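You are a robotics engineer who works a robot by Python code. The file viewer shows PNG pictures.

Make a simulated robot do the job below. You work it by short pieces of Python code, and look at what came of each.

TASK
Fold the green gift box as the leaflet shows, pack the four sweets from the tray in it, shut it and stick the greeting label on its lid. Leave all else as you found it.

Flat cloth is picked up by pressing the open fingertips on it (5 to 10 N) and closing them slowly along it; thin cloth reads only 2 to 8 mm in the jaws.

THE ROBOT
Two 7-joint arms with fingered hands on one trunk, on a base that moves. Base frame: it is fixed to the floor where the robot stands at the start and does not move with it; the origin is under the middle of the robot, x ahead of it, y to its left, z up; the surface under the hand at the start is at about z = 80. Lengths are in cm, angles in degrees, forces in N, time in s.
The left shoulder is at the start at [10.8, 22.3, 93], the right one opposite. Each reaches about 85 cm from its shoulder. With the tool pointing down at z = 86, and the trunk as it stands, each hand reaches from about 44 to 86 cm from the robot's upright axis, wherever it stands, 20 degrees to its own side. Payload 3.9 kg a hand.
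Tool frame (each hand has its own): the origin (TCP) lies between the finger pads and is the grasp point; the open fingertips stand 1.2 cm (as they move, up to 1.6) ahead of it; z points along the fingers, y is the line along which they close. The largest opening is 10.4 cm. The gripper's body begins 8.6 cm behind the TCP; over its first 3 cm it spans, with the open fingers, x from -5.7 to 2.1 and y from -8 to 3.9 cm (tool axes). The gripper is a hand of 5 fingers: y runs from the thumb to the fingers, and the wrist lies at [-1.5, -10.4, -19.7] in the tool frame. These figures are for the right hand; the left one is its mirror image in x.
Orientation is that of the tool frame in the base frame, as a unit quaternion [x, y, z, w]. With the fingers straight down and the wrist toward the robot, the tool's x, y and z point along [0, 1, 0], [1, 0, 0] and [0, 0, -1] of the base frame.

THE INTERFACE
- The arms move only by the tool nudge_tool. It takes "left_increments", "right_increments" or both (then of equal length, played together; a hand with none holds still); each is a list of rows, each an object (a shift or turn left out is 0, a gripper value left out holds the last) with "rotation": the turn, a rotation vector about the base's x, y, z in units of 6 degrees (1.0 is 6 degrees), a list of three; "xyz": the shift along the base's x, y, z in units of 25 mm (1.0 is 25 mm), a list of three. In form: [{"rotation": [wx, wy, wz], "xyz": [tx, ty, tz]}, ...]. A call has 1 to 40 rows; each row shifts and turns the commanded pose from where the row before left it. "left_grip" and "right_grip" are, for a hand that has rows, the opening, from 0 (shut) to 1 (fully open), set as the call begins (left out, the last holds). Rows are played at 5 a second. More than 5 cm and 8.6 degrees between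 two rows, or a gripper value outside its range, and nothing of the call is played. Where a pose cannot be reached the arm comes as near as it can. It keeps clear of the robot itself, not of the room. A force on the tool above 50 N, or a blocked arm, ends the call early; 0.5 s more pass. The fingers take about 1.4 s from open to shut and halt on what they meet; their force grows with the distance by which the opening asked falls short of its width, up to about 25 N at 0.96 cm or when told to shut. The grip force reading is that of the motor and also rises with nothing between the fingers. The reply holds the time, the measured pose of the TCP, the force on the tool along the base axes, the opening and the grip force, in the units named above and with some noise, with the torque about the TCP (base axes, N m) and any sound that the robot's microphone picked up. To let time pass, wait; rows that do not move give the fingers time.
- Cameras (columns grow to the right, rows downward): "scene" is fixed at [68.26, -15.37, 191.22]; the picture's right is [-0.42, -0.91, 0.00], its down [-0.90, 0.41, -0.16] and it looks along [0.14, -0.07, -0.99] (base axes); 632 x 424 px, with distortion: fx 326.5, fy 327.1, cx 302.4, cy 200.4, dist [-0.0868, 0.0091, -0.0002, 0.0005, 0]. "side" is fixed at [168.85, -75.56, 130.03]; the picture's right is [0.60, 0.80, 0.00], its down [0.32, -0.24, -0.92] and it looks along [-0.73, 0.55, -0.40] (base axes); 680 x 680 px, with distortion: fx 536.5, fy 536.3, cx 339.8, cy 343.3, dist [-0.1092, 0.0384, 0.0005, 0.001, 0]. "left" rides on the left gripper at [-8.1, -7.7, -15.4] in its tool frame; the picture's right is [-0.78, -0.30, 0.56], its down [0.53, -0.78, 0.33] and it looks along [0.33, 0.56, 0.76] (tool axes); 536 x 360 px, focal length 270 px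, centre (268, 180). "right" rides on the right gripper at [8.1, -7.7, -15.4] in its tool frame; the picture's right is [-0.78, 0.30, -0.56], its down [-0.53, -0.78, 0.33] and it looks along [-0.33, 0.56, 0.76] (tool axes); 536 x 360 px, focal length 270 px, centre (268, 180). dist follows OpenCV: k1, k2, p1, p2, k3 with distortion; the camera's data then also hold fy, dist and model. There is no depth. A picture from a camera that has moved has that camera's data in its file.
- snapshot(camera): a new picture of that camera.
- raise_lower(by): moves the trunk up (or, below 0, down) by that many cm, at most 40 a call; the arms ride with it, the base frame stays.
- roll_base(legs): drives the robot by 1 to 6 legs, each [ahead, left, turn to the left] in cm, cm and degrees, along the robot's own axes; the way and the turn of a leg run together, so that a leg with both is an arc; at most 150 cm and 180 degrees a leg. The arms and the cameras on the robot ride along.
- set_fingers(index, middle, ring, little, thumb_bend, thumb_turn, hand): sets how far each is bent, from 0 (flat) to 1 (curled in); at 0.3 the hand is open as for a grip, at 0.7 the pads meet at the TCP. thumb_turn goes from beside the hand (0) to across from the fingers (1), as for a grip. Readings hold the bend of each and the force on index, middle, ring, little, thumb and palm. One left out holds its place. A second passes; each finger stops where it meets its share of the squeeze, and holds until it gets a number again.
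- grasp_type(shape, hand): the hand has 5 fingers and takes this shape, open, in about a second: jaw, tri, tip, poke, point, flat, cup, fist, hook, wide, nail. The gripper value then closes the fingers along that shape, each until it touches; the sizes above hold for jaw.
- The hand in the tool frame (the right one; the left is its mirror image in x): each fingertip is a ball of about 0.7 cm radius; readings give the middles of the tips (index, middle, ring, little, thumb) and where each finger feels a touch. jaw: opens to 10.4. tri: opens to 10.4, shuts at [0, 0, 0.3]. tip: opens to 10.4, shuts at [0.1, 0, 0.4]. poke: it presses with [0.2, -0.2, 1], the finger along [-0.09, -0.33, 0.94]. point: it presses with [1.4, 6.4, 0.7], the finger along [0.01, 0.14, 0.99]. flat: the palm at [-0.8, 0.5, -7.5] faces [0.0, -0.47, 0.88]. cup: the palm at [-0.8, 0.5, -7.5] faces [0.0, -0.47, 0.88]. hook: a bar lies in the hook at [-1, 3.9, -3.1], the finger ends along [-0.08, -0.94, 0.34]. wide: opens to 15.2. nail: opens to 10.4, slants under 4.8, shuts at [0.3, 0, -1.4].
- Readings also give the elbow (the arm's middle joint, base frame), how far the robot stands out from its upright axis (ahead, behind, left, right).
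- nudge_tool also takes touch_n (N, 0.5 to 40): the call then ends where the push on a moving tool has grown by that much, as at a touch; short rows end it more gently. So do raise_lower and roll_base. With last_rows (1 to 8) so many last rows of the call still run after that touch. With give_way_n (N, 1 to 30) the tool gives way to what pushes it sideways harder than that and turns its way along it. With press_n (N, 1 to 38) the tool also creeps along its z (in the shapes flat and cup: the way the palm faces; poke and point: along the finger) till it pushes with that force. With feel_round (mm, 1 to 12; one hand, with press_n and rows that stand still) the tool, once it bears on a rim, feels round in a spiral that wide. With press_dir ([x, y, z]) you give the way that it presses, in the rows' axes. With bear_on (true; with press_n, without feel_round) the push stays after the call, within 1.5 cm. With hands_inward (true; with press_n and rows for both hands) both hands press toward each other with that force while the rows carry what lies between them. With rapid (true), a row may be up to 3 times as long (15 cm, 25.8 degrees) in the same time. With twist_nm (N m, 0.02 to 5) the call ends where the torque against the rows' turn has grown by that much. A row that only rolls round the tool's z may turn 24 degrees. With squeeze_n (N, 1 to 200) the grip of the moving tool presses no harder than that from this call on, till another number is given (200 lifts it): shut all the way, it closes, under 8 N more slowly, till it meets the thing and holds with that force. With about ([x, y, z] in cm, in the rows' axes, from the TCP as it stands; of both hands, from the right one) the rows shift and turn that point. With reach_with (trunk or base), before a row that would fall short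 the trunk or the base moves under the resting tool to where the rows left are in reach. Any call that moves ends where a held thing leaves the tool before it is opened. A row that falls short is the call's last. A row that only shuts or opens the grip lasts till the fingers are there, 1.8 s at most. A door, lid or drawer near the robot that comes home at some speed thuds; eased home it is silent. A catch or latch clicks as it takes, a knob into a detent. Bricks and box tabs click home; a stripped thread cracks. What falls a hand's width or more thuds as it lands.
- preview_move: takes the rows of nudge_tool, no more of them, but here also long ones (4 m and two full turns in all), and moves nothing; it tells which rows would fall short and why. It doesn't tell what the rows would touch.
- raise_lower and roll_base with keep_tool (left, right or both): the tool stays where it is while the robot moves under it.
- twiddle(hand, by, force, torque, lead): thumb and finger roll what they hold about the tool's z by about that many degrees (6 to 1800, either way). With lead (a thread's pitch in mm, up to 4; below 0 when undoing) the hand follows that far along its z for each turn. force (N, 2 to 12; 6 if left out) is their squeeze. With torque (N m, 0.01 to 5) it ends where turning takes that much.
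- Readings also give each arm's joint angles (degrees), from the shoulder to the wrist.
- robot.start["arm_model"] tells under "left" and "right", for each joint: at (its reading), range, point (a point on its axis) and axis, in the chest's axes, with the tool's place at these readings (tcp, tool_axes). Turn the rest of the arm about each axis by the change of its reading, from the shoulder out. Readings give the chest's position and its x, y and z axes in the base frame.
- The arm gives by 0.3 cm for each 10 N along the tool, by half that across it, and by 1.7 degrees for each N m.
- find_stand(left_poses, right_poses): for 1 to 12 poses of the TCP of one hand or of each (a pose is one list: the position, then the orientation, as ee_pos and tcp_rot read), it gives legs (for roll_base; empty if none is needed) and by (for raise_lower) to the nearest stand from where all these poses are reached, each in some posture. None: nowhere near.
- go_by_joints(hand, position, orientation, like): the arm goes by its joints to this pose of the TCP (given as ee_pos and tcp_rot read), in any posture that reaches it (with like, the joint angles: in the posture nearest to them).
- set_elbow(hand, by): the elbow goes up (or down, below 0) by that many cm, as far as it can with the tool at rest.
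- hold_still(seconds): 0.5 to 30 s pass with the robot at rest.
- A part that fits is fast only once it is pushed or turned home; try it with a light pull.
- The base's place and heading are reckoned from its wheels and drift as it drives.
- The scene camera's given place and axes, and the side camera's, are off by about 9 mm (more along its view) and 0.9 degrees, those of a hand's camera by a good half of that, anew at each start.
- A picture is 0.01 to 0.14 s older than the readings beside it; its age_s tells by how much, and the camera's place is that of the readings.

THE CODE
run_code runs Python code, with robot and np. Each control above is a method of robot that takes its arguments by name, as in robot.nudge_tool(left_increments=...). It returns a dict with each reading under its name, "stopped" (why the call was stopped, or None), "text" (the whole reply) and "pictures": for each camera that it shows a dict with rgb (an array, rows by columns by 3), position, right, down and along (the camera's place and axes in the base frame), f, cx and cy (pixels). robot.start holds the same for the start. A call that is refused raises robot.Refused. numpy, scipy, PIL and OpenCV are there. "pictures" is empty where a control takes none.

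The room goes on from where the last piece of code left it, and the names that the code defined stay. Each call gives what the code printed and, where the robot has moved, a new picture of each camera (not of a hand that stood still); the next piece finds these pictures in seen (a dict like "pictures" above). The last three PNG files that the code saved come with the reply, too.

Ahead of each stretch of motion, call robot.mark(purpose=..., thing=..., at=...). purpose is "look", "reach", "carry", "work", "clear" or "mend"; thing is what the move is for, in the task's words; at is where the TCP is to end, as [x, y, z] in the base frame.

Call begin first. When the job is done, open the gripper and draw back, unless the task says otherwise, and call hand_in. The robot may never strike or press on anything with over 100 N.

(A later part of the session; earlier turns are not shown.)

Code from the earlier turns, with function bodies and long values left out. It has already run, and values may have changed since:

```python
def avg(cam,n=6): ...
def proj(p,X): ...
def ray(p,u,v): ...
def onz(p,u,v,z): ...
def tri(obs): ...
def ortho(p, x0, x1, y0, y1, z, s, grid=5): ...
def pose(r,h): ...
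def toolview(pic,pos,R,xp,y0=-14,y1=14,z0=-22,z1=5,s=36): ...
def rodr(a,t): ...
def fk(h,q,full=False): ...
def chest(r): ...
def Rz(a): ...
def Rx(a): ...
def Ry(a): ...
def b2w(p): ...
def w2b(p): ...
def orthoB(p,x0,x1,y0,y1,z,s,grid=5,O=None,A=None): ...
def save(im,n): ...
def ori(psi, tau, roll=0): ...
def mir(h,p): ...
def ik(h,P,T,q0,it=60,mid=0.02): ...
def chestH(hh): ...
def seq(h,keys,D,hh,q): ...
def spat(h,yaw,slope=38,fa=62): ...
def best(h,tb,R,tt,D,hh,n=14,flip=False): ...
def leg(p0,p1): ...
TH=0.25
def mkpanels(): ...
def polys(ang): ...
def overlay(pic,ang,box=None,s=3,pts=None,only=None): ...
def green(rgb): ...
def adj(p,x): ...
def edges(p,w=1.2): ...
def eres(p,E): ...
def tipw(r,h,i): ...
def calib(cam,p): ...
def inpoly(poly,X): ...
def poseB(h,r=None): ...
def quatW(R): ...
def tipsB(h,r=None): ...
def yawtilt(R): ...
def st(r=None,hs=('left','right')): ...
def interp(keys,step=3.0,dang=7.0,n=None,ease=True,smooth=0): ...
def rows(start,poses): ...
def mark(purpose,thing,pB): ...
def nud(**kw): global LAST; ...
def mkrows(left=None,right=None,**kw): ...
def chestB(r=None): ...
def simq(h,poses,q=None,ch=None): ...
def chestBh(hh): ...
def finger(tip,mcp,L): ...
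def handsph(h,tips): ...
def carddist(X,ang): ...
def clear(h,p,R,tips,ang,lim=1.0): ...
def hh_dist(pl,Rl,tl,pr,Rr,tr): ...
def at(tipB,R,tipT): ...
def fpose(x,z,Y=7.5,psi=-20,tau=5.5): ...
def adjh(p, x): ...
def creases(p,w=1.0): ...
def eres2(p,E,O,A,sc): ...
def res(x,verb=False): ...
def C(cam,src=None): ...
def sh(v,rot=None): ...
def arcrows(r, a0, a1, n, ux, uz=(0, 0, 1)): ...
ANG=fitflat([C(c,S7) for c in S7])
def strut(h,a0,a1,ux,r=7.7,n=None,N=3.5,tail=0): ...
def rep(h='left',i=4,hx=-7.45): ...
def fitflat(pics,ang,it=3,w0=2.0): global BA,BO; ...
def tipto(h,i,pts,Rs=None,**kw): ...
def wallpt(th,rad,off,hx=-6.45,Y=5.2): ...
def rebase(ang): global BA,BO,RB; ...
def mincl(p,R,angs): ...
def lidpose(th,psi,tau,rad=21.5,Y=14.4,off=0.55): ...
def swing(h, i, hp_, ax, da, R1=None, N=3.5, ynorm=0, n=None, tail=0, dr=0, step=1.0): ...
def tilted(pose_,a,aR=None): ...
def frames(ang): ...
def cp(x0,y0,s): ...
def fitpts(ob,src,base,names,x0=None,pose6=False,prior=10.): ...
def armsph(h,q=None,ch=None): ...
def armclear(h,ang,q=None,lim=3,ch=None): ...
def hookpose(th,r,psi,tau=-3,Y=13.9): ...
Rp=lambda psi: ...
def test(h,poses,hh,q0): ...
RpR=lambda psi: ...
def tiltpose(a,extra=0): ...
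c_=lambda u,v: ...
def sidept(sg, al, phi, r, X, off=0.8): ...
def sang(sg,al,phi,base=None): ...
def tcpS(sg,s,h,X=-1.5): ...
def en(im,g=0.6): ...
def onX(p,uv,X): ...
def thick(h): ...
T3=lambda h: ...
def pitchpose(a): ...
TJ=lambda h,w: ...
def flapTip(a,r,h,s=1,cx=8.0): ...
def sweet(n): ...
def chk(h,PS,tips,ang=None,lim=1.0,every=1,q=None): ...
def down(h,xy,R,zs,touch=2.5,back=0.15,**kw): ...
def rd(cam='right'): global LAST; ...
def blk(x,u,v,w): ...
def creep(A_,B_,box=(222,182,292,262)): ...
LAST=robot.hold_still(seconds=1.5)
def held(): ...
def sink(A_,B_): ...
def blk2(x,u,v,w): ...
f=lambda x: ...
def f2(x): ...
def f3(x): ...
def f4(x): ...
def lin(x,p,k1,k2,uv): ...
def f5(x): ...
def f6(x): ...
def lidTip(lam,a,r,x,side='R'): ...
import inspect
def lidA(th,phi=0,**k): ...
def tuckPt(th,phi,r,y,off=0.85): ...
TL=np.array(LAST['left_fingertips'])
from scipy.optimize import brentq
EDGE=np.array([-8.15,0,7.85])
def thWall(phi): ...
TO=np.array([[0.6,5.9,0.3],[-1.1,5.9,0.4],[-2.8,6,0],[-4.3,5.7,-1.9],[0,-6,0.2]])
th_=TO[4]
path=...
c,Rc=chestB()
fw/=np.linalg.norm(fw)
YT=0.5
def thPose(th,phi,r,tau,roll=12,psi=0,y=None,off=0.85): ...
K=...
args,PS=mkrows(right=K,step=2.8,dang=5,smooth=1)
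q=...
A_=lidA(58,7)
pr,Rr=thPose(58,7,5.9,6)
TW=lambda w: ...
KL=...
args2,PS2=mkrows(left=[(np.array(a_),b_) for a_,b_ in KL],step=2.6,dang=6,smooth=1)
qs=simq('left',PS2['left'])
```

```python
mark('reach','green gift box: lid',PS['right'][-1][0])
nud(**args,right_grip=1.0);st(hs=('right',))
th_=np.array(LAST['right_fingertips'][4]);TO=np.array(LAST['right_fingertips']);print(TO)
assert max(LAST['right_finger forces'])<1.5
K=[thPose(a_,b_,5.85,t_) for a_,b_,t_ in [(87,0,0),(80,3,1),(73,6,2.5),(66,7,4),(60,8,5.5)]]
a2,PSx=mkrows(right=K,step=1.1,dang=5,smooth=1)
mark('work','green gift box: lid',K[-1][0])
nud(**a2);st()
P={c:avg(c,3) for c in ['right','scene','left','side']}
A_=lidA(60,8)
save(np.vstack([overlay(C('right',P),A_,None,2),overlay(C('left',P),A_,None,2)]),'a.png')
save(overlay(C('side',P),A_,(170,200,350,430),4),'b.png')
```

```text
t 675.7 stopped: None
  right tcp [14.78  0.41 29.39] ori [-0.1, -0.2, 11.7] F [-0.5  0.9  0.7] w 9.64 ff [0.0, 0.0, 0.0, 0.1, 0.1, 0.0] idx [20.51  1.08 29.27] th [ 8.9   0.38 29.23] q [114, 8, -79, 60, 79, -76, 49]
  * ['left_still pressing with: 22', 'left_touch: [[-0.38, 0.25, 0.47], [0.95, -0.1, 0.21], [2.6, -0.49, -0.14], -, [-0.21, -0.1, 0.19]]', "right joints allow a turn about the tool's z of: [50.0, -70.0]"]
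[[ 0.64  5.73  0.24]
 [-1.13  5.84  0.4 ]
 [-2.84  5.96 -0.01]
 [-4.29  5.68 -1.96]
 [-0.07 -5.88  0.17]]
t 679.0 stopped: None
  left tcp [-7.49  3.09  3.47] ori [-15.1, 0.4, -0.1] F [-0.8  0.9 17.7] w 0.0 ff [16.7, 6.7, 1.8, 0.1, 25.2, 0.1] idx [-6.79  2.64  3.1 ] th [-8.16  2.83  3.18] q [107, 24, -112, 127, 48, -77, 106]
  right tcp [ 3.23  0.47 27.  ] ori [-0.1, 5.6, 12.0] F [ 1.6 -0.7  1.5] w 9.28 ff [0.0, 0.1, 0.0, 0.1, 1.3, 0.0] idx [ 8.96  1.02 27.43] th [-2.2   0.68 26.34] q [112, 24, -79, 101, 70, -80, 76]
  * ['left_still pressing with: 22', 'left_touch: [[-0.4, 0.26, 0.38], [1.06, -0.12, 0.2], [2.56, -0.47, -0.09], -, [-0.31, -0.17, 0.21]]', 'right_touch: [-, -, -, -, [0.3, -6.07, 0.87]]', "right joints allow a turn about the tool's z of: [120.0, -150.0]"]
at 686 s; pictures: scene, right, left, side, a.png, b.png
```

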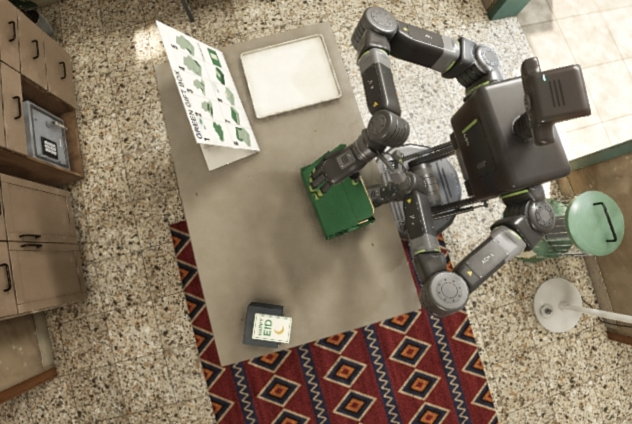

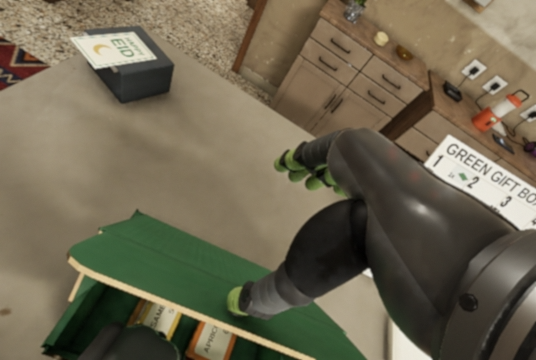

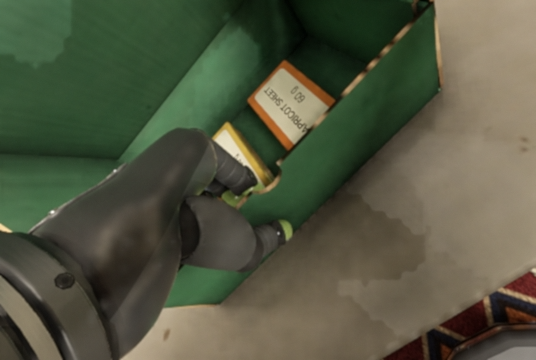

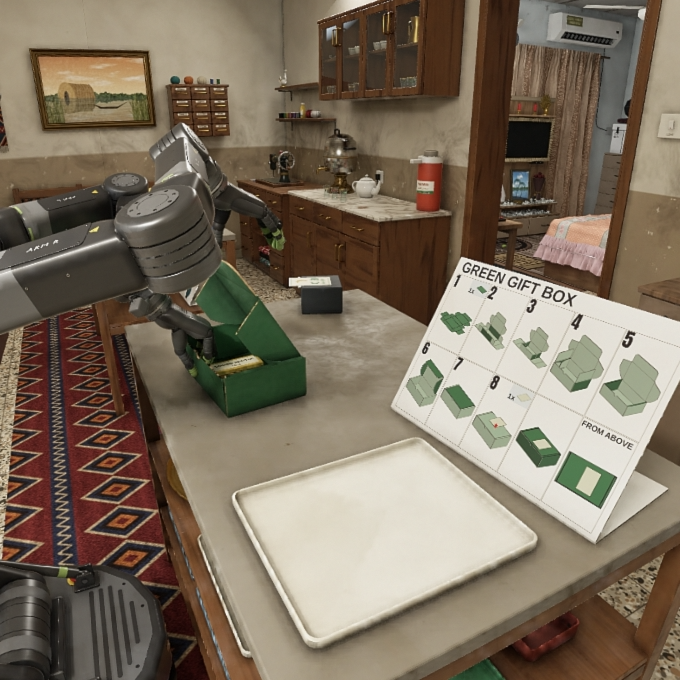

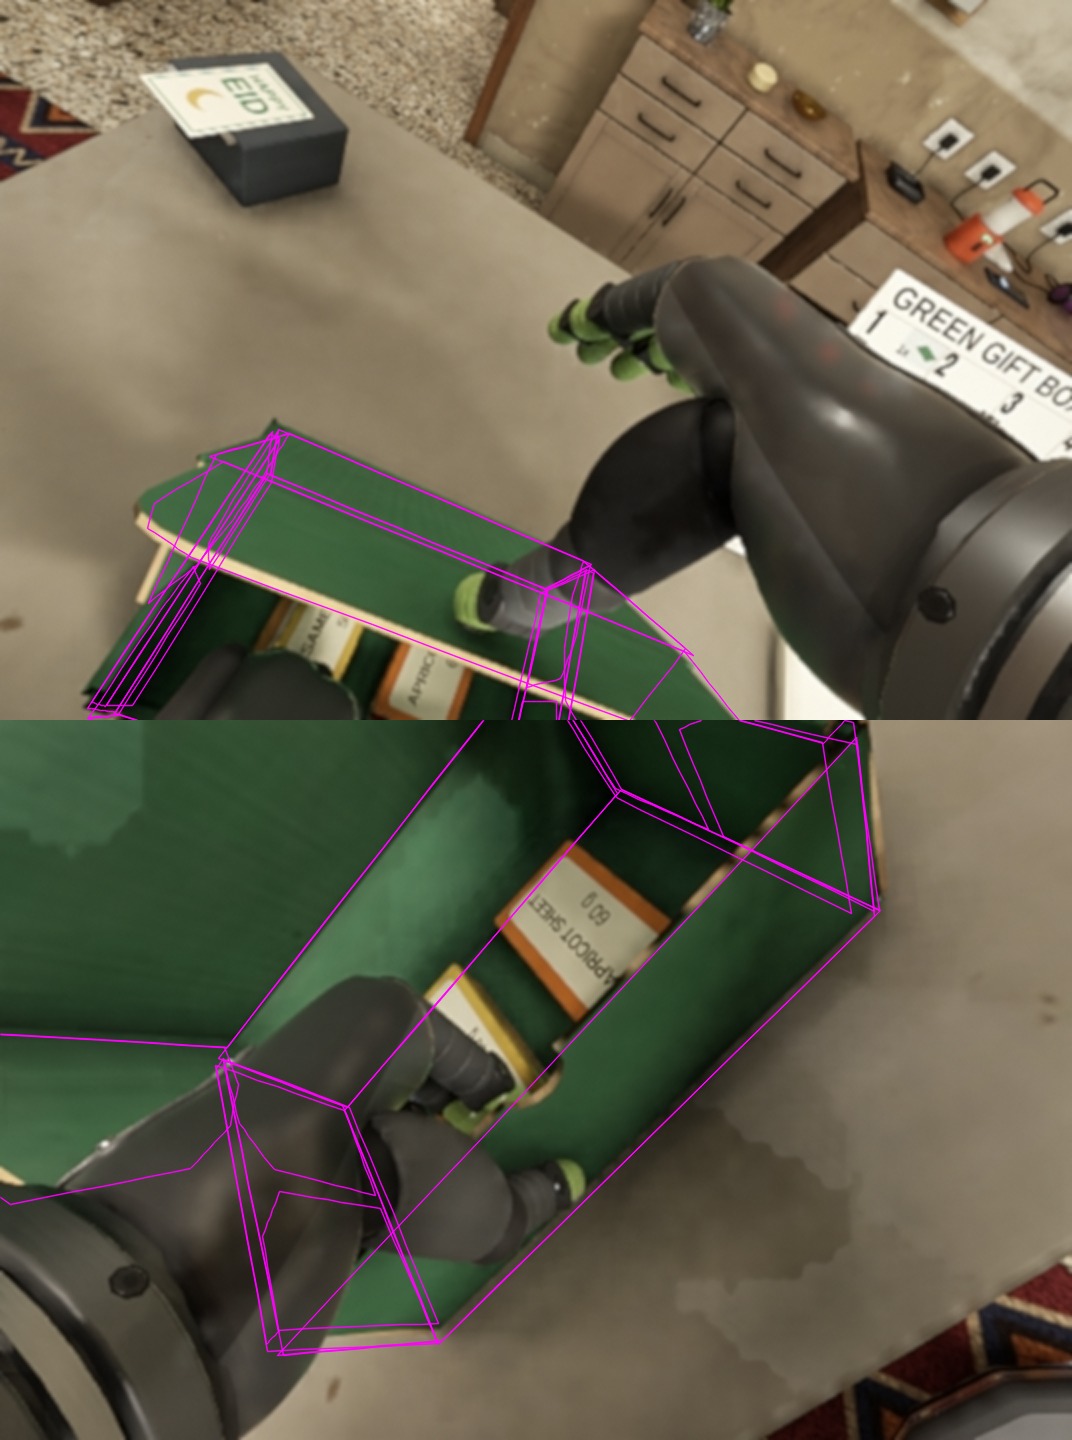

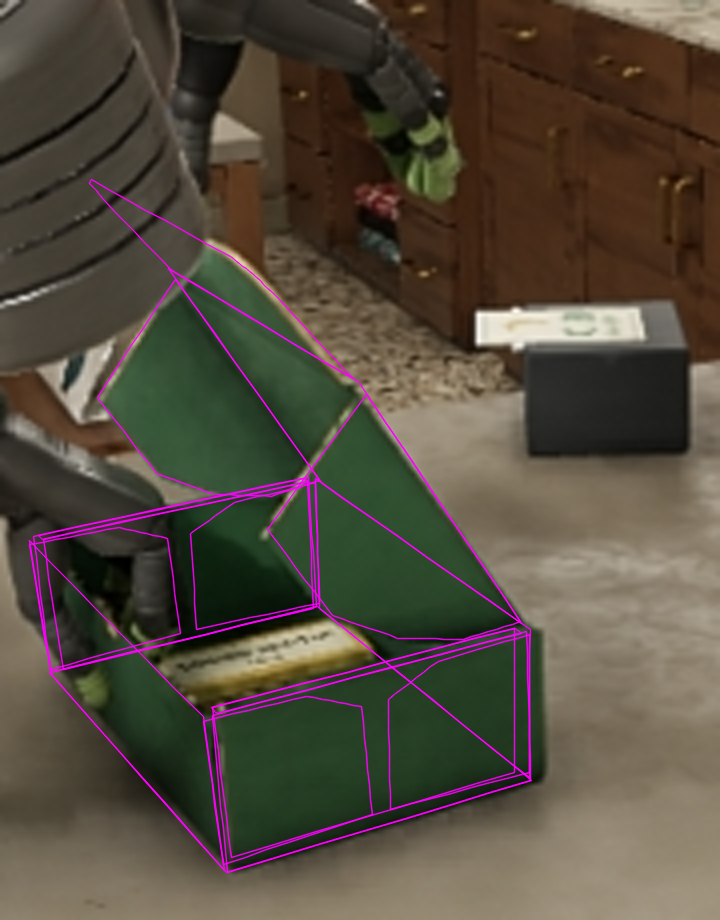

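```python
PLAB={k:v for k,v in P.items()}
mark('clear','green gift box: front wall',[-7.6,3.1,4.2])
nud(left_increments=[{'xyz':[0,0,0.2]},{'xyz':[0,0,0.15]},{}],left_grip=0.13);st()
```

```text
t 689.0 stopped: None
  left tcp [-7.52  3.07  2.88] ori [-15.1, 0.1, -0.1] F [-0.   0.5  1.9] w 2.11 ff [0.0, 1.9, 0.0, 0.0, 0.0, 0.0] idx [-6.04  2.06  2.5 ] th [-9.25  3.54  2.53] q [106, 24, -112, 127, 47, -77, 106]
  right tcp [ 3.16  0.52 26.64] ori [-0.1, 5.8, 12.1] F [ 1.1 -0.5 -0.2] w 9.29 ff [0.0, 0.0, 0.0, 0.0, 0.9, 0.1] idx [ 8.88  1.07 27.1 ] th [-2.18  0.81 25.92] q [112, 24, -79, 101, 69, -80, 77]
  * ['left_touch: [-, [1.14, 3.12, 0.28], -, -, -]', 'right_touch: [-, -, -, -, [0.33, -6.1, 0.88]]', "left joints allow a turn about the tool's z of: [60.0, -80.0]"]
at 689 s; pictures: scene, right, left, side
```

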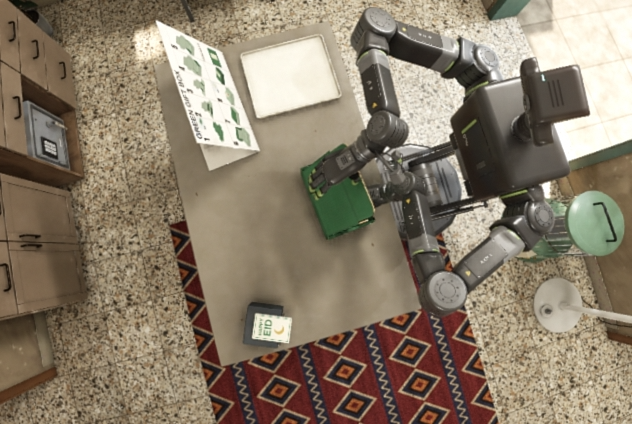

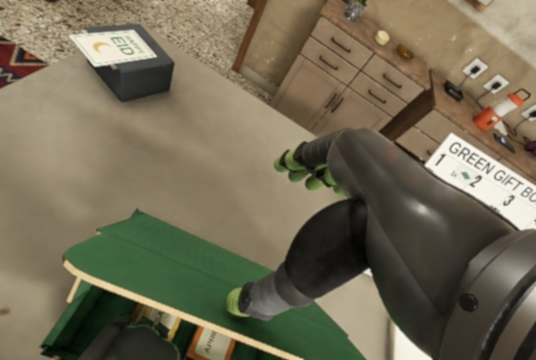

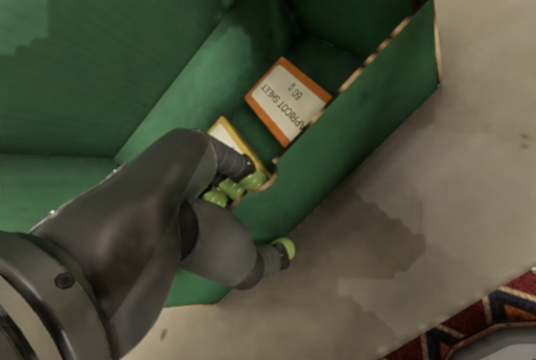

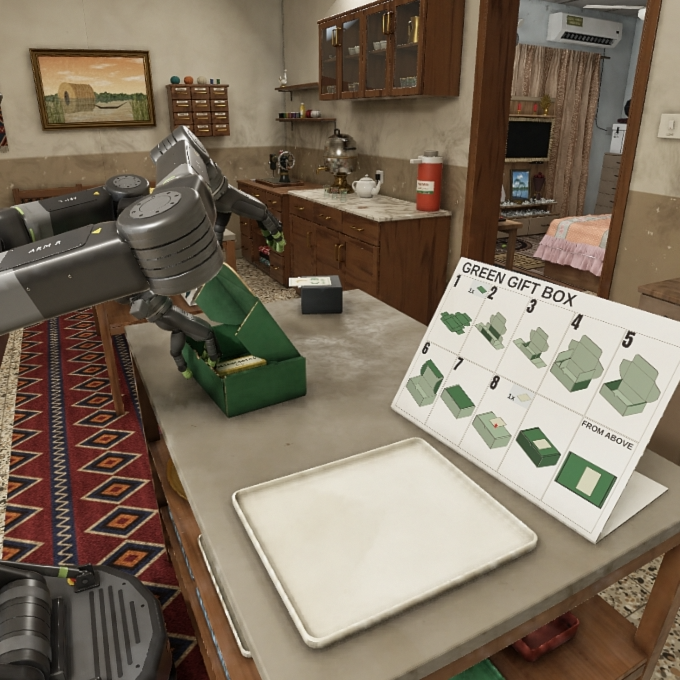

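```python
A_=lidA(59,8);pr,Rr=poseB('right');TL=np.array(LAST['left_fingertips'])
KL=[((-7.75,3.07,4.5),ori(-15,0,0)),((-7.8,3.07,8.6),ori(-15,0,0)),((-9.6,3.6,10.5),ori(-17,0,-4)),((-11.4,7,11.0),ori(-19,0,-8)),((-11.2,12,11.2),ori(-19,0,-13)),((-9.3,17,11.5),ori(-17,0,-22)),((-4,18.5,11.2),ori(-12,-2,-30)),((3,18.5,10.5),ori(-8,-4,-37))]
args2,PS2=mkrows(left=[(np.array(a_),b_) for a_,b_ in KL],step=2.4,dang=6,smooth=1)
qs=simq('left',PS2['left']);bad=False
for (p,R),qq in zip(PS2['left'],qs):
    cl=clear('left',p,R,TL,A_,0.9);print(np.round(p,1),qq,cl,hh_dist(p,R,TL,pr,Rr,TO)[0])
pv=robot.preview_move(**args2)['text'];print(pv)
if pv.startswith('every row'):
    mark('reach','green gift box: back wall',PS2['left'][-1][0]);nud(**args2);st()
```

```text
[-7.7  3.1  4.3] ([106, 25, -108, 128, 50, -80, 103], 0.0, 0) ['th3/front 0.6'] 9.7
[-7.8  3.1  6.4] ([107, 26, -105, 128, 53, -82, 101], 0.0, 0) ['idx3/front 0.9', 'th3/front 0.7'] 8.6
[-8.3  3.2  8.5] ([108, 27, -101, 130, 57, -83, 100], 0.0, 0) ['idx3/front 0.5'] 7.2
[-9.4  3.9 10. ] ([108, 31, -98, 133, 58, -82, 99], 0.0, 0) [] 6.5
[-10.5   5.5  10.7] ([108, 37, -96, 138, 58, -80, 97], 0.0, 0) [] 7.3
[-11.2   7.7  11. ] ([106, 44, -95, 141, 58, -77, 94], 0.0, 0) [] 8.8
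[-11.3  10.   11.1] ([104, 52, -93, 144, 58, -74, 90], 0.0, 0) [] 10.5
[-10.9  12.3  11.2] ([102, 59, -91, 144, 61, -70, 84], 0.1, 0) [] 12.3
[-10.3  14.5  11.3] ([99, 68, -89, 144, 62, -64, 79], 0.0, 0) [] 14.5
[-9.1 16.3 11.4] ([96, 74, -87, 142, 66, -57, 73], 0.0, 0) [] 16.4
[-7.3 17.5 11.4] ([94, 77, -85, 138, 70, -53, 69], 0.0, 0) [] 16.7
[-5.1 18.1 11.3] ([91, 77, -84, 133, 73, -49, 66], 0.0, 0) [] 16.7
[-2.8 18.4 11.1] ([89, 76, -83, 127, 77, -46, 63], 0.0, 0) [] 17.0
[-0.5 18.5 10.9] ([87, 74, -82, 122, 80, -44, 60], 0.0, 0) [] 17.4
[ 1.5 18.5 10.6] ([85, 72, -81, 118, 83, -43, 57], 0.0, 0) [] 18.0
[ 3.  18.5 10.5] ([84, 70, -79, 114, 85, -42, 55], 0.0, 0) [] 18.5
every row is in reach
left fingertips at the last pose, as now bent (base frame): [[63.4, -29.0, 90.3], [62.1, -28.7, 89.3], [60.6, -28.4, 88.6], [58.7, -27.5, 88.7], [62.1, -32.2, 90.2]]
t 694.3 stopped: None
  left tcp [-10.99  11.16  10.98] ori [-18.7, -0.3, -12.0] F [-0.5 -0.4 -1.2] w 2.14 ff [0.1, 0.0, 0.0, 0.1, 0.1, 0.0] idx [-9.6  10.   10.72] th [-12.71  11.67  10.65] q [114, 54, -105, 144, 58, -66, 92]
  right tcp [ 3.38  0.57 26.57] ori [-0.1, 5.8, 11.9] F [0.7 0.3 0. ] w 9.05 ff [0.0, 0.0, 0.0, 0.0, 0.6, 0.0] idx [ 9.11  1.12 27.02] th [-1.96  0.76 25.94] q [112, 24, -79, 101, 69, -80, 77]
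  * ['left hand out of reach, approached as far as the arm can: row 8 (row 8: joint 4 at its end (1 is at the shoulder); short by 1.2 cm and 1.0 degrees)', 'right_touch: [-, -, -, -, [0.38, -6.02, 0.87]]', "left joints allow a turn about the tool's z of: [250.0, -90.0]"]
at 695 s; pictures: scene, left, side
```

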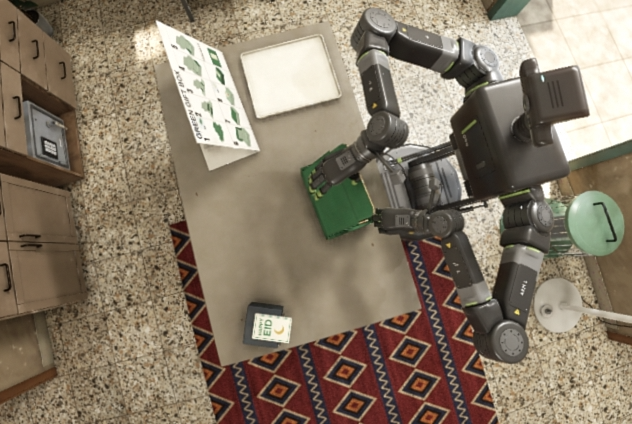

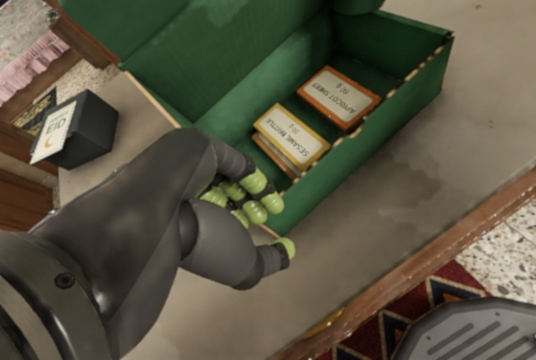

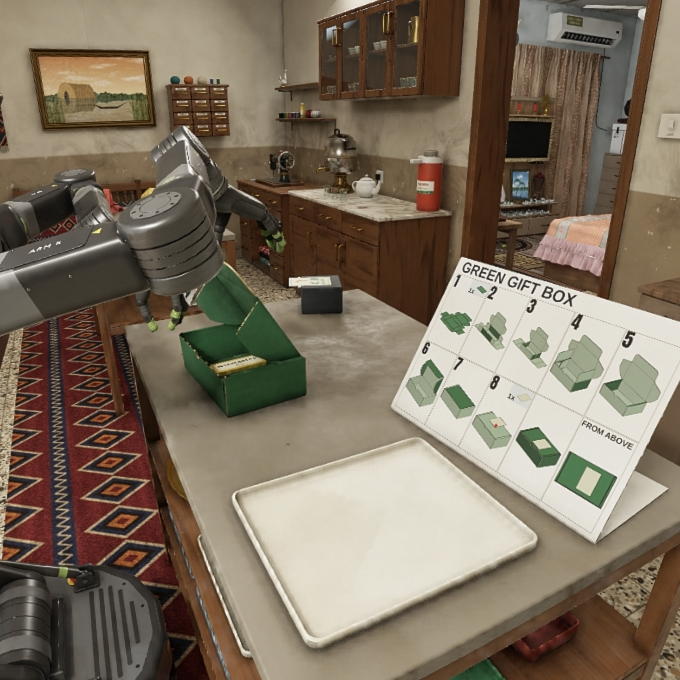

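```python
P={c:avg(c,3) for c in ['right','scene','left','side']}
save(np.vstack([overlay(C('right',P),A_,None,2),en(overlay(C('left',P),A_,None,2),0.8)]),'a.png')
save(overlay(C('side',P),A_,(170,240,350,430),5),'b.png')
KL=[((-10.8,13.2,11.2),ori(-20,-6,-14)),((-9.3,17,11.5),ori(-18,-8,-22)),((-4,18.5,11.2),ori(-12,-7,-30)),((3,18.5,10.5),ori(-8,-6,-37))]
args2,PS2=mkrows(left=[(np.array(a_),b_) for a_,b_ in KL],step=2.4,dang=5,smooth=1)
qs=simq('left',PS2['left'])
for (p,R),qq in zip(PS2['left'],qs):
    cl=clear('left',p,R,TL,A_,1.5);print(np.round(p,1),qq,cl,hh_dist(p,R,TL,pr,Rr,TO)[0])
```

```text
[-10.9  12.1  11.1] ([112, 57, -101, 142, 64, -66, 85], 0.0, 0) [] 12.0
[-10.6  13.5  11.2] ([110, 61, -98, 139, 72, -64, 76], 0.0, 0) [] 12.9
[-9.9 15.3 11.4] ([107, 68, -95, 137, 77, -60, 69], 0.0, 0) [] 14.7
[-8.6 16.9 11.4] ([103, 72, -92, 134, 81, -57, 62], 0.0, 0) [] 15.1
[-6.7 17.7 11.4] ([100, 74, -90, 131, 83, -54, 60], 0.0, 0) [] 15.5
[-4.6 18.2 11.2] ([97, 74, -88, 127, 84, -51, 58], 0.0, 0) [] 16.1
[-2.5 18.5 11. ] ([94, 73, -87, 123, 85, -48, 57], 0.0, 0) [] 16.6
[-0.3 18.5 10.8] ([91, 72, -85, 119, 87, -46, 55], 0.0, 0) [] 17.2
[ 1.6 18.5 10.6] ([89, 71, -83, 115, 88, -44, 53], 0.0, 0) [] 18.0
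[ 3.  18.5 10.5] ([87, 69, -82, 112, 89, -44, 52], 0.0, 0) [] 18.5
at 703 s; pictures: a.png, b.png
```

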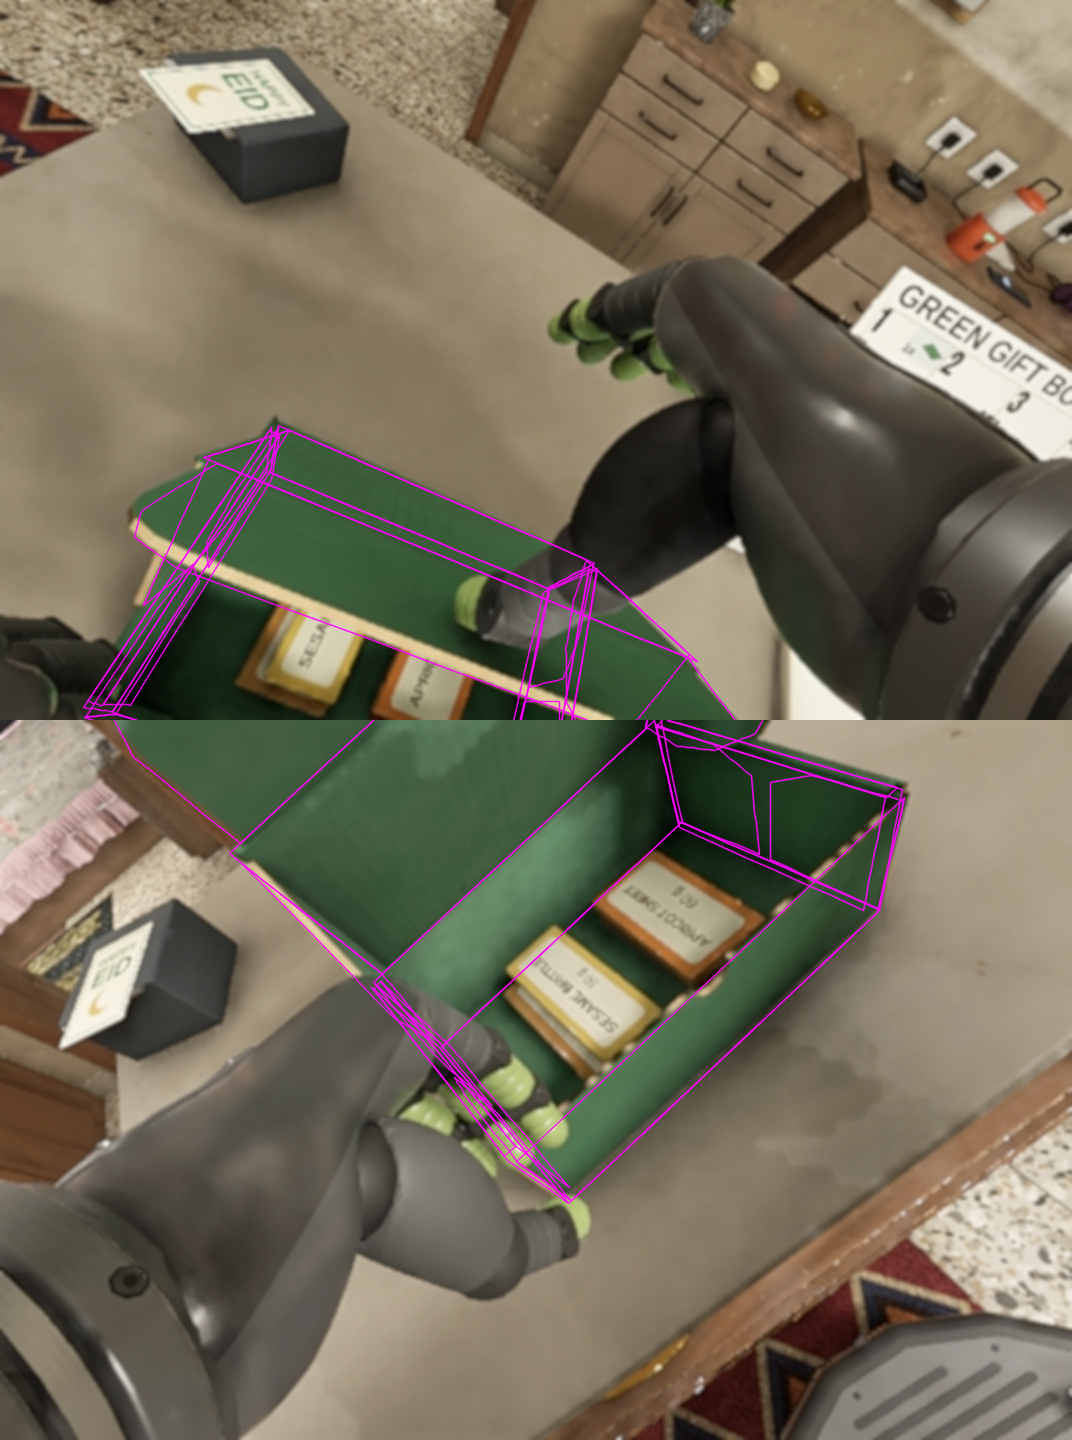

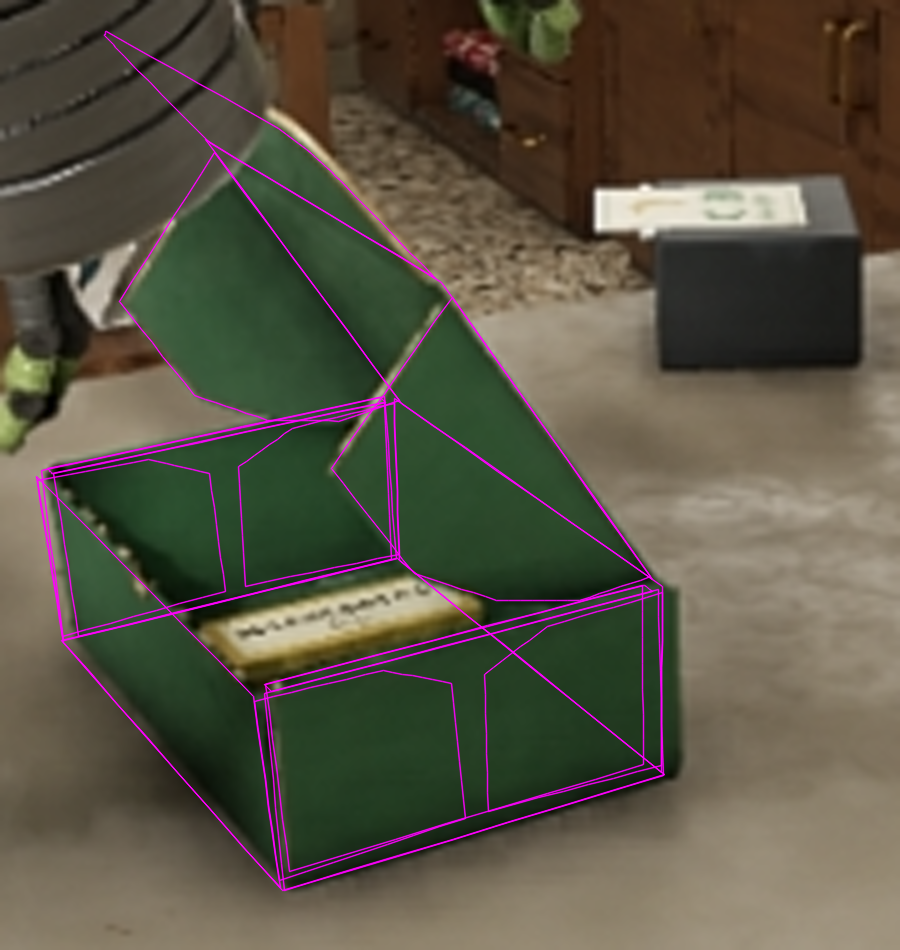

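```python
PLAB2={k:v for k,v in P.items()}
ra=args2['left_increments'][:4]
mark('reach','green gift box: back wall',[15.8,2,5.6])
nud(left_increments=ra);st(hs=('left',))
assert 'out of reach' not in LAST['text']
T_=TW(10.4);RBS=ori(-5,-6,-45)
KL=[(np.array((-3,18.8,11.2)),ori(-12,-7,-31)),(np.array((8,18.8,10)),ori(-8,-6,-38)),at((10.0,16.5,8),ori(-6,-6,-42),T_[4]),at((11,10,6.3),RBS,T_[4]),at((10.8,4,5.7),RBS,T_[4]),at((9.9,1.2,5.5),RBS,T_[4])]
KR=[thPose(a_,6,5.65,t_) for a_,t_ in [(54,7),(48,9),(42,11),(36,13),(30,15),(25,17),(20,19)]]
a2,PSx=mkrows(left=KL,right=KR,step=2.2,dang=5,smooth=1)
n=len(PSx['left']);print(n)
for i,((pl,Rl),(pr,Rr)) in enumerate(zip(PSx['left'],PSx['right'])):
    th=59-39*(i+1)/n;A_=lidA(th,6);T1=TW(min(10.4,2+2.2*(i+1)))
    c1=clear('left',pl,Rl,T1,A_,1.2);d=hh_dist(pl,Rl,T1,pr,Rr,TO)
    if c1 or d[0]<6: print(i,c1,d)
    assert d[0]>3 and not [x for x in c1 if float(x.split()[-1])<0.5]
mark('work','green gift box: lid',KR[-1][0])
nud(**a2,left_grip=10.4/15.2);st()
P={c:avg(c,2) for c in ['right','left','side']}
A_=lidA(20,6)
save(np.vstack([overlay(C('right',P),A_,None,2),en(overlay(C('left',P),A_,None,2),0.8)]),'a.png')
save(overlay(C('side',P),A_,(150,270,330,430),5),'b.png')
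```

```text
t 704.7 stopped: None
  left tcp [-8.73 16.66 11.53] ori [-17.6, -8.7, -22.9] F [0.7 0.2 0. ] w 2.14 ff [0.0, 0.0, 0.0, 0.0, 0.0, 0.0] idx [-7.42 15.43 11.2 ] th [-10.48  17.18  11.44] q [115, 71, -106, 134, 81, -52, 63]
  * ['right_touch: [-, -, -, -, [-0.2, -6.0, 0.89]]', "left joints allow a turn about the tool's z of: [220.0, -150.0]"]
20
19 ['th3/back 1.1'] (10.0, 'cam', 'idx3')
t 710.2 stopped: None
  left tcp [15.88  0.61  5.33] ori [-4.9, -8.9, -45.0] F [0.8 0.2 0.3] w 9.76 ff [0.0, 0.1, 0.1, 0.1, 0.0, 0.0] idx [21.45 -0.88  5.  ] th [10.09  1.37  5.62] q [99, 31, -111, 76, 104, -18, 54]
  right tcp [-6.2   0.15 17.66] ori [0.5, 19.5, 12.1] F [ 0.2 -0.6  0.7] w 9.25 ff [0.1, 0.0, 0.1, 0.1, 0.7, 0.1] idx [-0.71  0.47 19.4 ] th [-11.28   0.59  15.75] q [105, 28, -89, 135, 41, -89, 106]
  * ['right_touch: [-, -, -, -, [-0.52, -6.01, 0.88]]', "left joints allow a turn about the tool's z of: [70.0, -90.0]", "right joints allow a turn about the tool's z of: [70.0, -70.0]"]
at 714 s; pictures: scene, right, left, side, a.png, b.png
```

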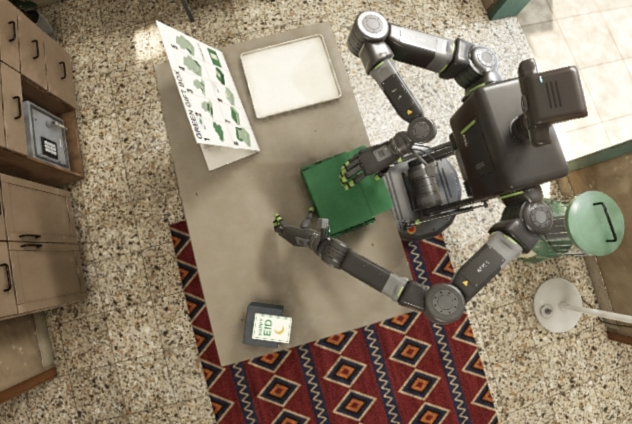

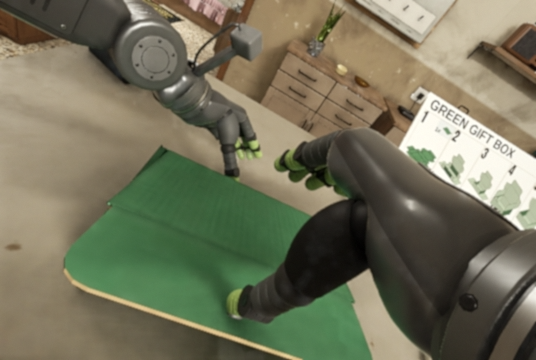

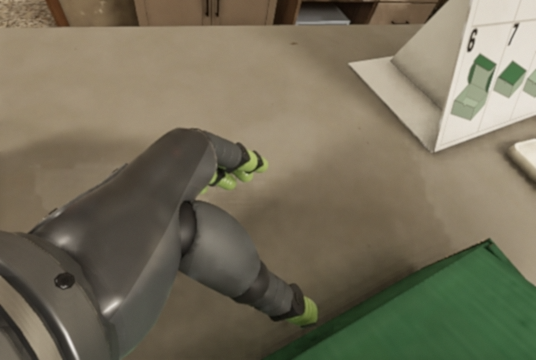

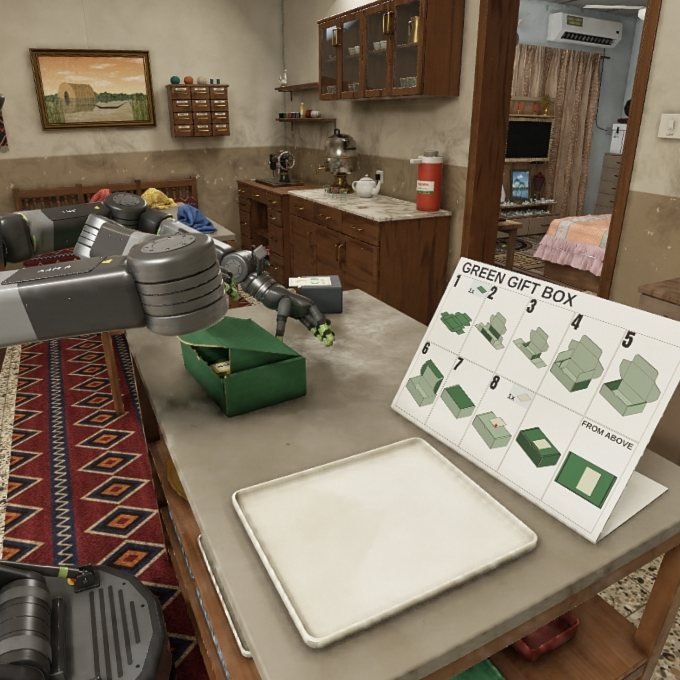

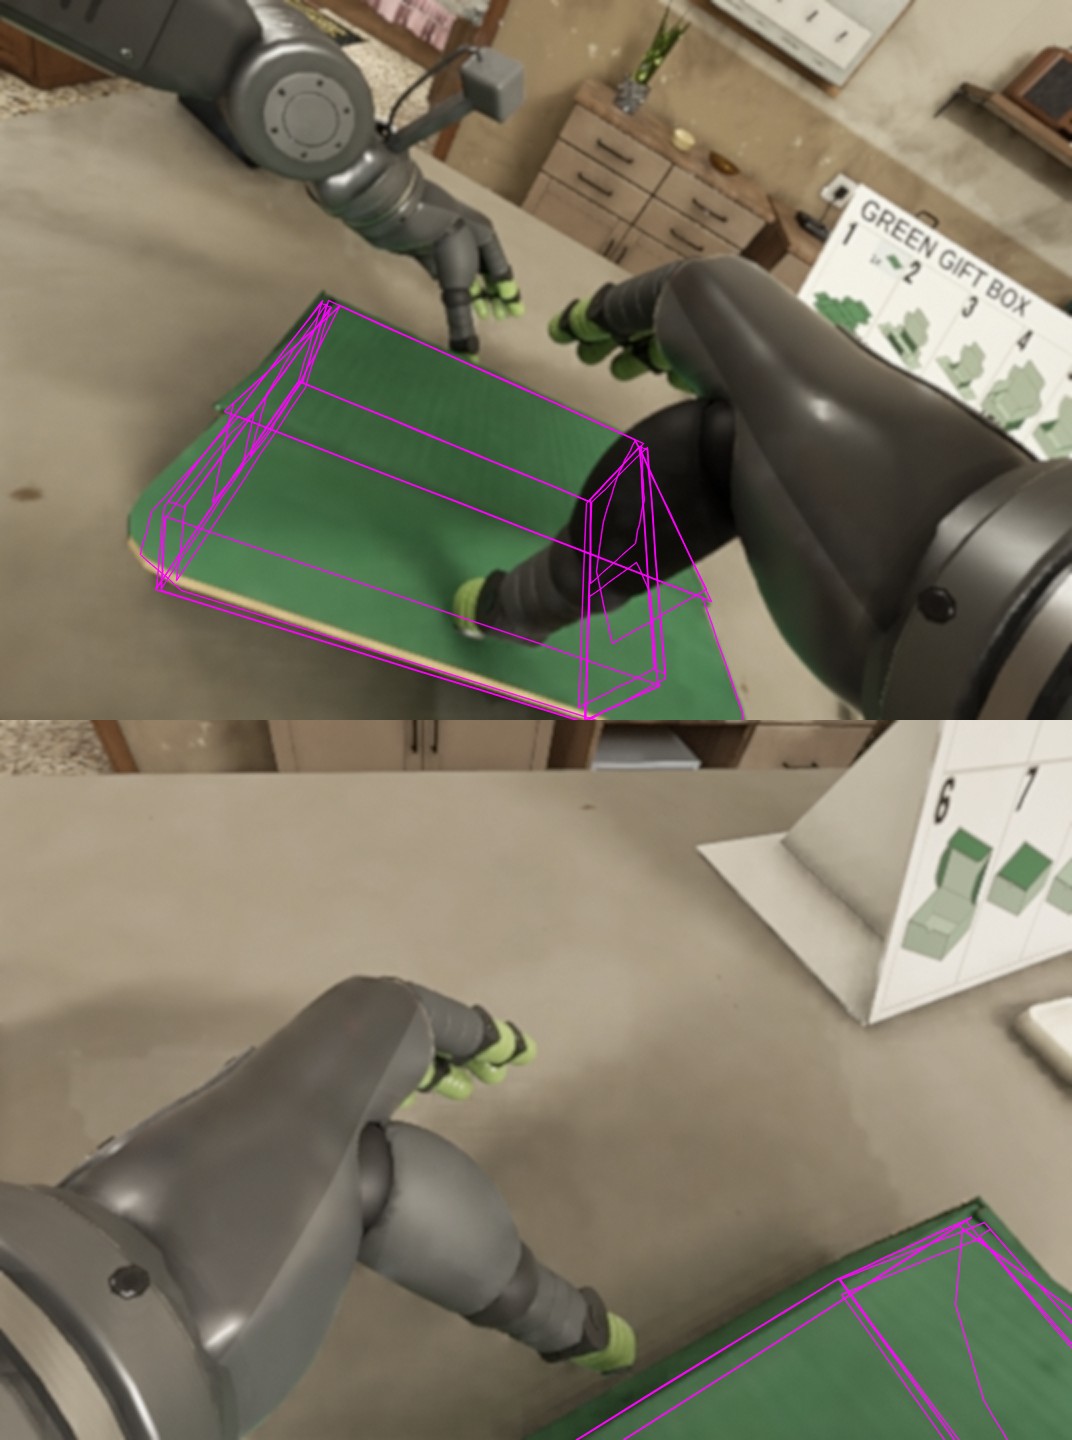

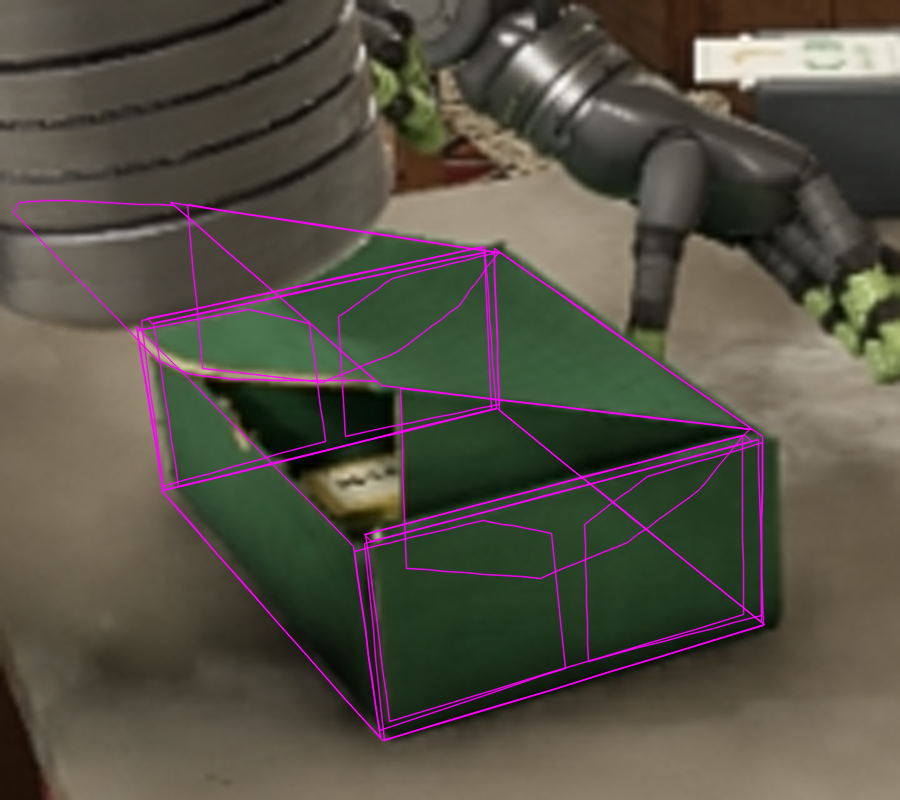

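```python
th_=np.array(LAST['right_fingertips'][4]);TO=np.array(LAST['right_fingertips']);TL=np.array(LAST['left_fingertips'])
F=frames(lidA(20,6))['tuck'];print('ball in tuck',F[0].T@(tipsB('right')[4]-F[1])-[30.8,0,0])
pl,Rl=poseB('left')
KR=[thPose(a_,b_,r_,t_) for a_,b_,r_,t_ in [(12,6,5.65,21),(4,6,5.65,23),(1,10,5.65,24)]]
KR2=[thPose(a_,b_,r_,t_) for a_,b_,r_,t_ in [(1.6,20,5.6,25),(2.4,30,5.55,26),(3.3,40,5.45,27),(4.5,50,5.35,28)]]
KR3=[thPose(a_,b_,r_,t_) for a_,b_,r_,t_ in [(7,60,5.25,29),(11.5,70,5.15,30),(16,80,5.1,30),(22,91,5.05,30),(28,101,5,30),(29,104,5,30),(23,99,5,30)]]
AS=[(12,6),(4,6),(1,10),(1.6,20),(2.4,30),(3.3,40),(4.5,50),(7,60),(11.5,70),(16,80),(22,91),(28,101),(29,104),(23,99)]
for (p,R),qq,(a_,b_) in zip(KR+KR2+KR3,simq('right',KR+KR2+KR3),AS): print(a_,b_,np.round(p+R@th_,1),qq,clear('right',p,R,TO,lidA(a_,b_),1.0),hh_dist(pl,Rl,TL,p,R,TO)[0])
a2,PSx=mkrows(left=[(pl+[-0.95,0,0],Rl)],right=KR,step=1.6,dang=5)
a3=rows(KR[-1],interp([KR[-1]]+KR2,step=0.6,ease=False))
pv=robot.preview_move(right_increments=a2['right_increments']+a3+rows(KR2[-1],KR3))['text'];print(pv)
if pv.startswith('every row'):
    mark('work','green gift box: tuck flap',KR2[-1][0])
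    nud(left_increments=a2['left_increments']+[{}]*len(a3),right_increments=a2['right_increments']+a3);st()
    P={c:avg(c,2) for c in ['right','left','side']}
    A_=lidA(4.5,50)
    save(np.vstack([overlay(C('right',P),A_,None,2),en(overlay(C('left',P),A_,None,2),0.8)]),'a.png')
    save(overlay(C('side',P),A_,(150,270,330,430),5),'b.png')
```

```text
ball in tuck [ 5.5148396   0.59481297 -1.24795674]
12 6 [-12.4   0.5  12.5] ([102, 28, -93, 138, 33, -92, 110], 0.0, 0) ['th3/tuck 0.0'] 12.4
4 6 [-12.8   0.5   9.6] ([97, 27, -97, 140, 24, -95, 112], 0.0, 0) ['th3/tuck 0.0'] 13.6
1 10 [-12.9   0.5   8.1] ([94, 27, -99, 140, 19, -96, 112], 0.0, 0) ['th3/tuck 0.0'] 13.1
1.6 20 [-12.8   0.5   7.3] ([91, 27, -99, 140, 15, -97, 110], 0.0, 0) ['th3/tuck 0.0'] 12.8
2.4 30 [-12.5   0.5   6.7] ([88, 27, -98, 139, 12, -97, 109], 0.0, 0) ['th3/tuck 0.0'] 12.4
3.3 40 [-12.    0.5   6.2] ([85, 28, -97, 138, 9, -97, 107], 0.0, 0) ['th3/tuck 0.0'] 12.0
4.5 50 [-11.5   0.5   5.8] ([83, 28, -96, 138, 6, -97, 105], 0.0, 0) ['th3/tuck 0.0'] 11.5
7 60 [-10.9   0.5   6. ] ([81, 28, -94, 137, 5, -97, 103], 0.0, 0) ['th3/tuck 0.0'] 11.2
11.5 70 [-10.3   0.5   7. ] ([80, 28, -91, 137, 4, -97, 101], 0.0, 0) ['th3/tuck 0.0'] 11.3
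16 80 [-9.6  0.5  7.9] ([79, 28, -89, 136, 6, -96, 99], 0.0, 0) ['th3/front 0.7', 'th3/tuck 0.0'] 11.2
22 91 [-8.7  0.5  9.2] ([80, 28, -86, 135, 8, -95, 97], 0.0, 0) ['th3/front 0.6', 'th3/tuck 0.0'] 11.2
28 101 [-7.7  0.5 10.5] ([81, 28, -83, 134, 11, -95, 95], 0.0, 0) ['th3/tuck 0.0'] 9.9
29 104 [-7.4  0.5 10.7] ([81, 28, -83, 133, 11, -94, 95], 0.0, 0) ['th3/tuck 0.0'] 9.7
23 99 [-8.   0.5  9.2] ([79, 28, -84, 134, 8, -94, 95], 0.0, 0) ['th3/front 0.5', 'th3/tuck 0.0'] 10.7
every row is in reach
right fingertips at the last pose, as now bent (base frame): [[81.0, -32.9, 94.9], [82.6, -32.9, 94.5], [84.4, -33.1, 94.5], [86.0, -34.5, 95.6], [79.6, -42.6, 89.3]]
t 718.8 stopped: None
  left tcp [15.12  0.61  5.15] ori [-4.7, -9.2, -45.0] F [ 3.  -1.3  0.1] w 9.84 ff [0.0, 0.0, 0.1, 0.0, 3.0, 0.0] idx [20.69 -0.87  4.8 ] th [9.37 1.47 5.4 ] q [100, 31, -114, 78, 102, -16, 58]
  right tcp [-7.02 -0.15  8.76] ori [-0.2, 27.6, 12.2] F [-2.9 -0.4  5.4] w 9.25 ff [0.0, 0.0, 0.0, 0.0, 5.8, 0.0] idx [-1.81 -0.05 11.23] th [-12.02   0.53   6.17] q [93, 26, -106, 138, 11, -95, 116]
  * ['left_touch: [-, -, -, -, [-0.27, -6.59, 0.75]]', 'right_touch: [-, -, -, -, [-0.29, -6.1, 0.84]]', "left joints allow a turn about the tool's z of: [0.0, -100.0]", "right joints allow a turn about the tool's z of: [50.0, -250.0]"]
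at 723 s; pictures: scene, right, left, side, a.png, b.png
```

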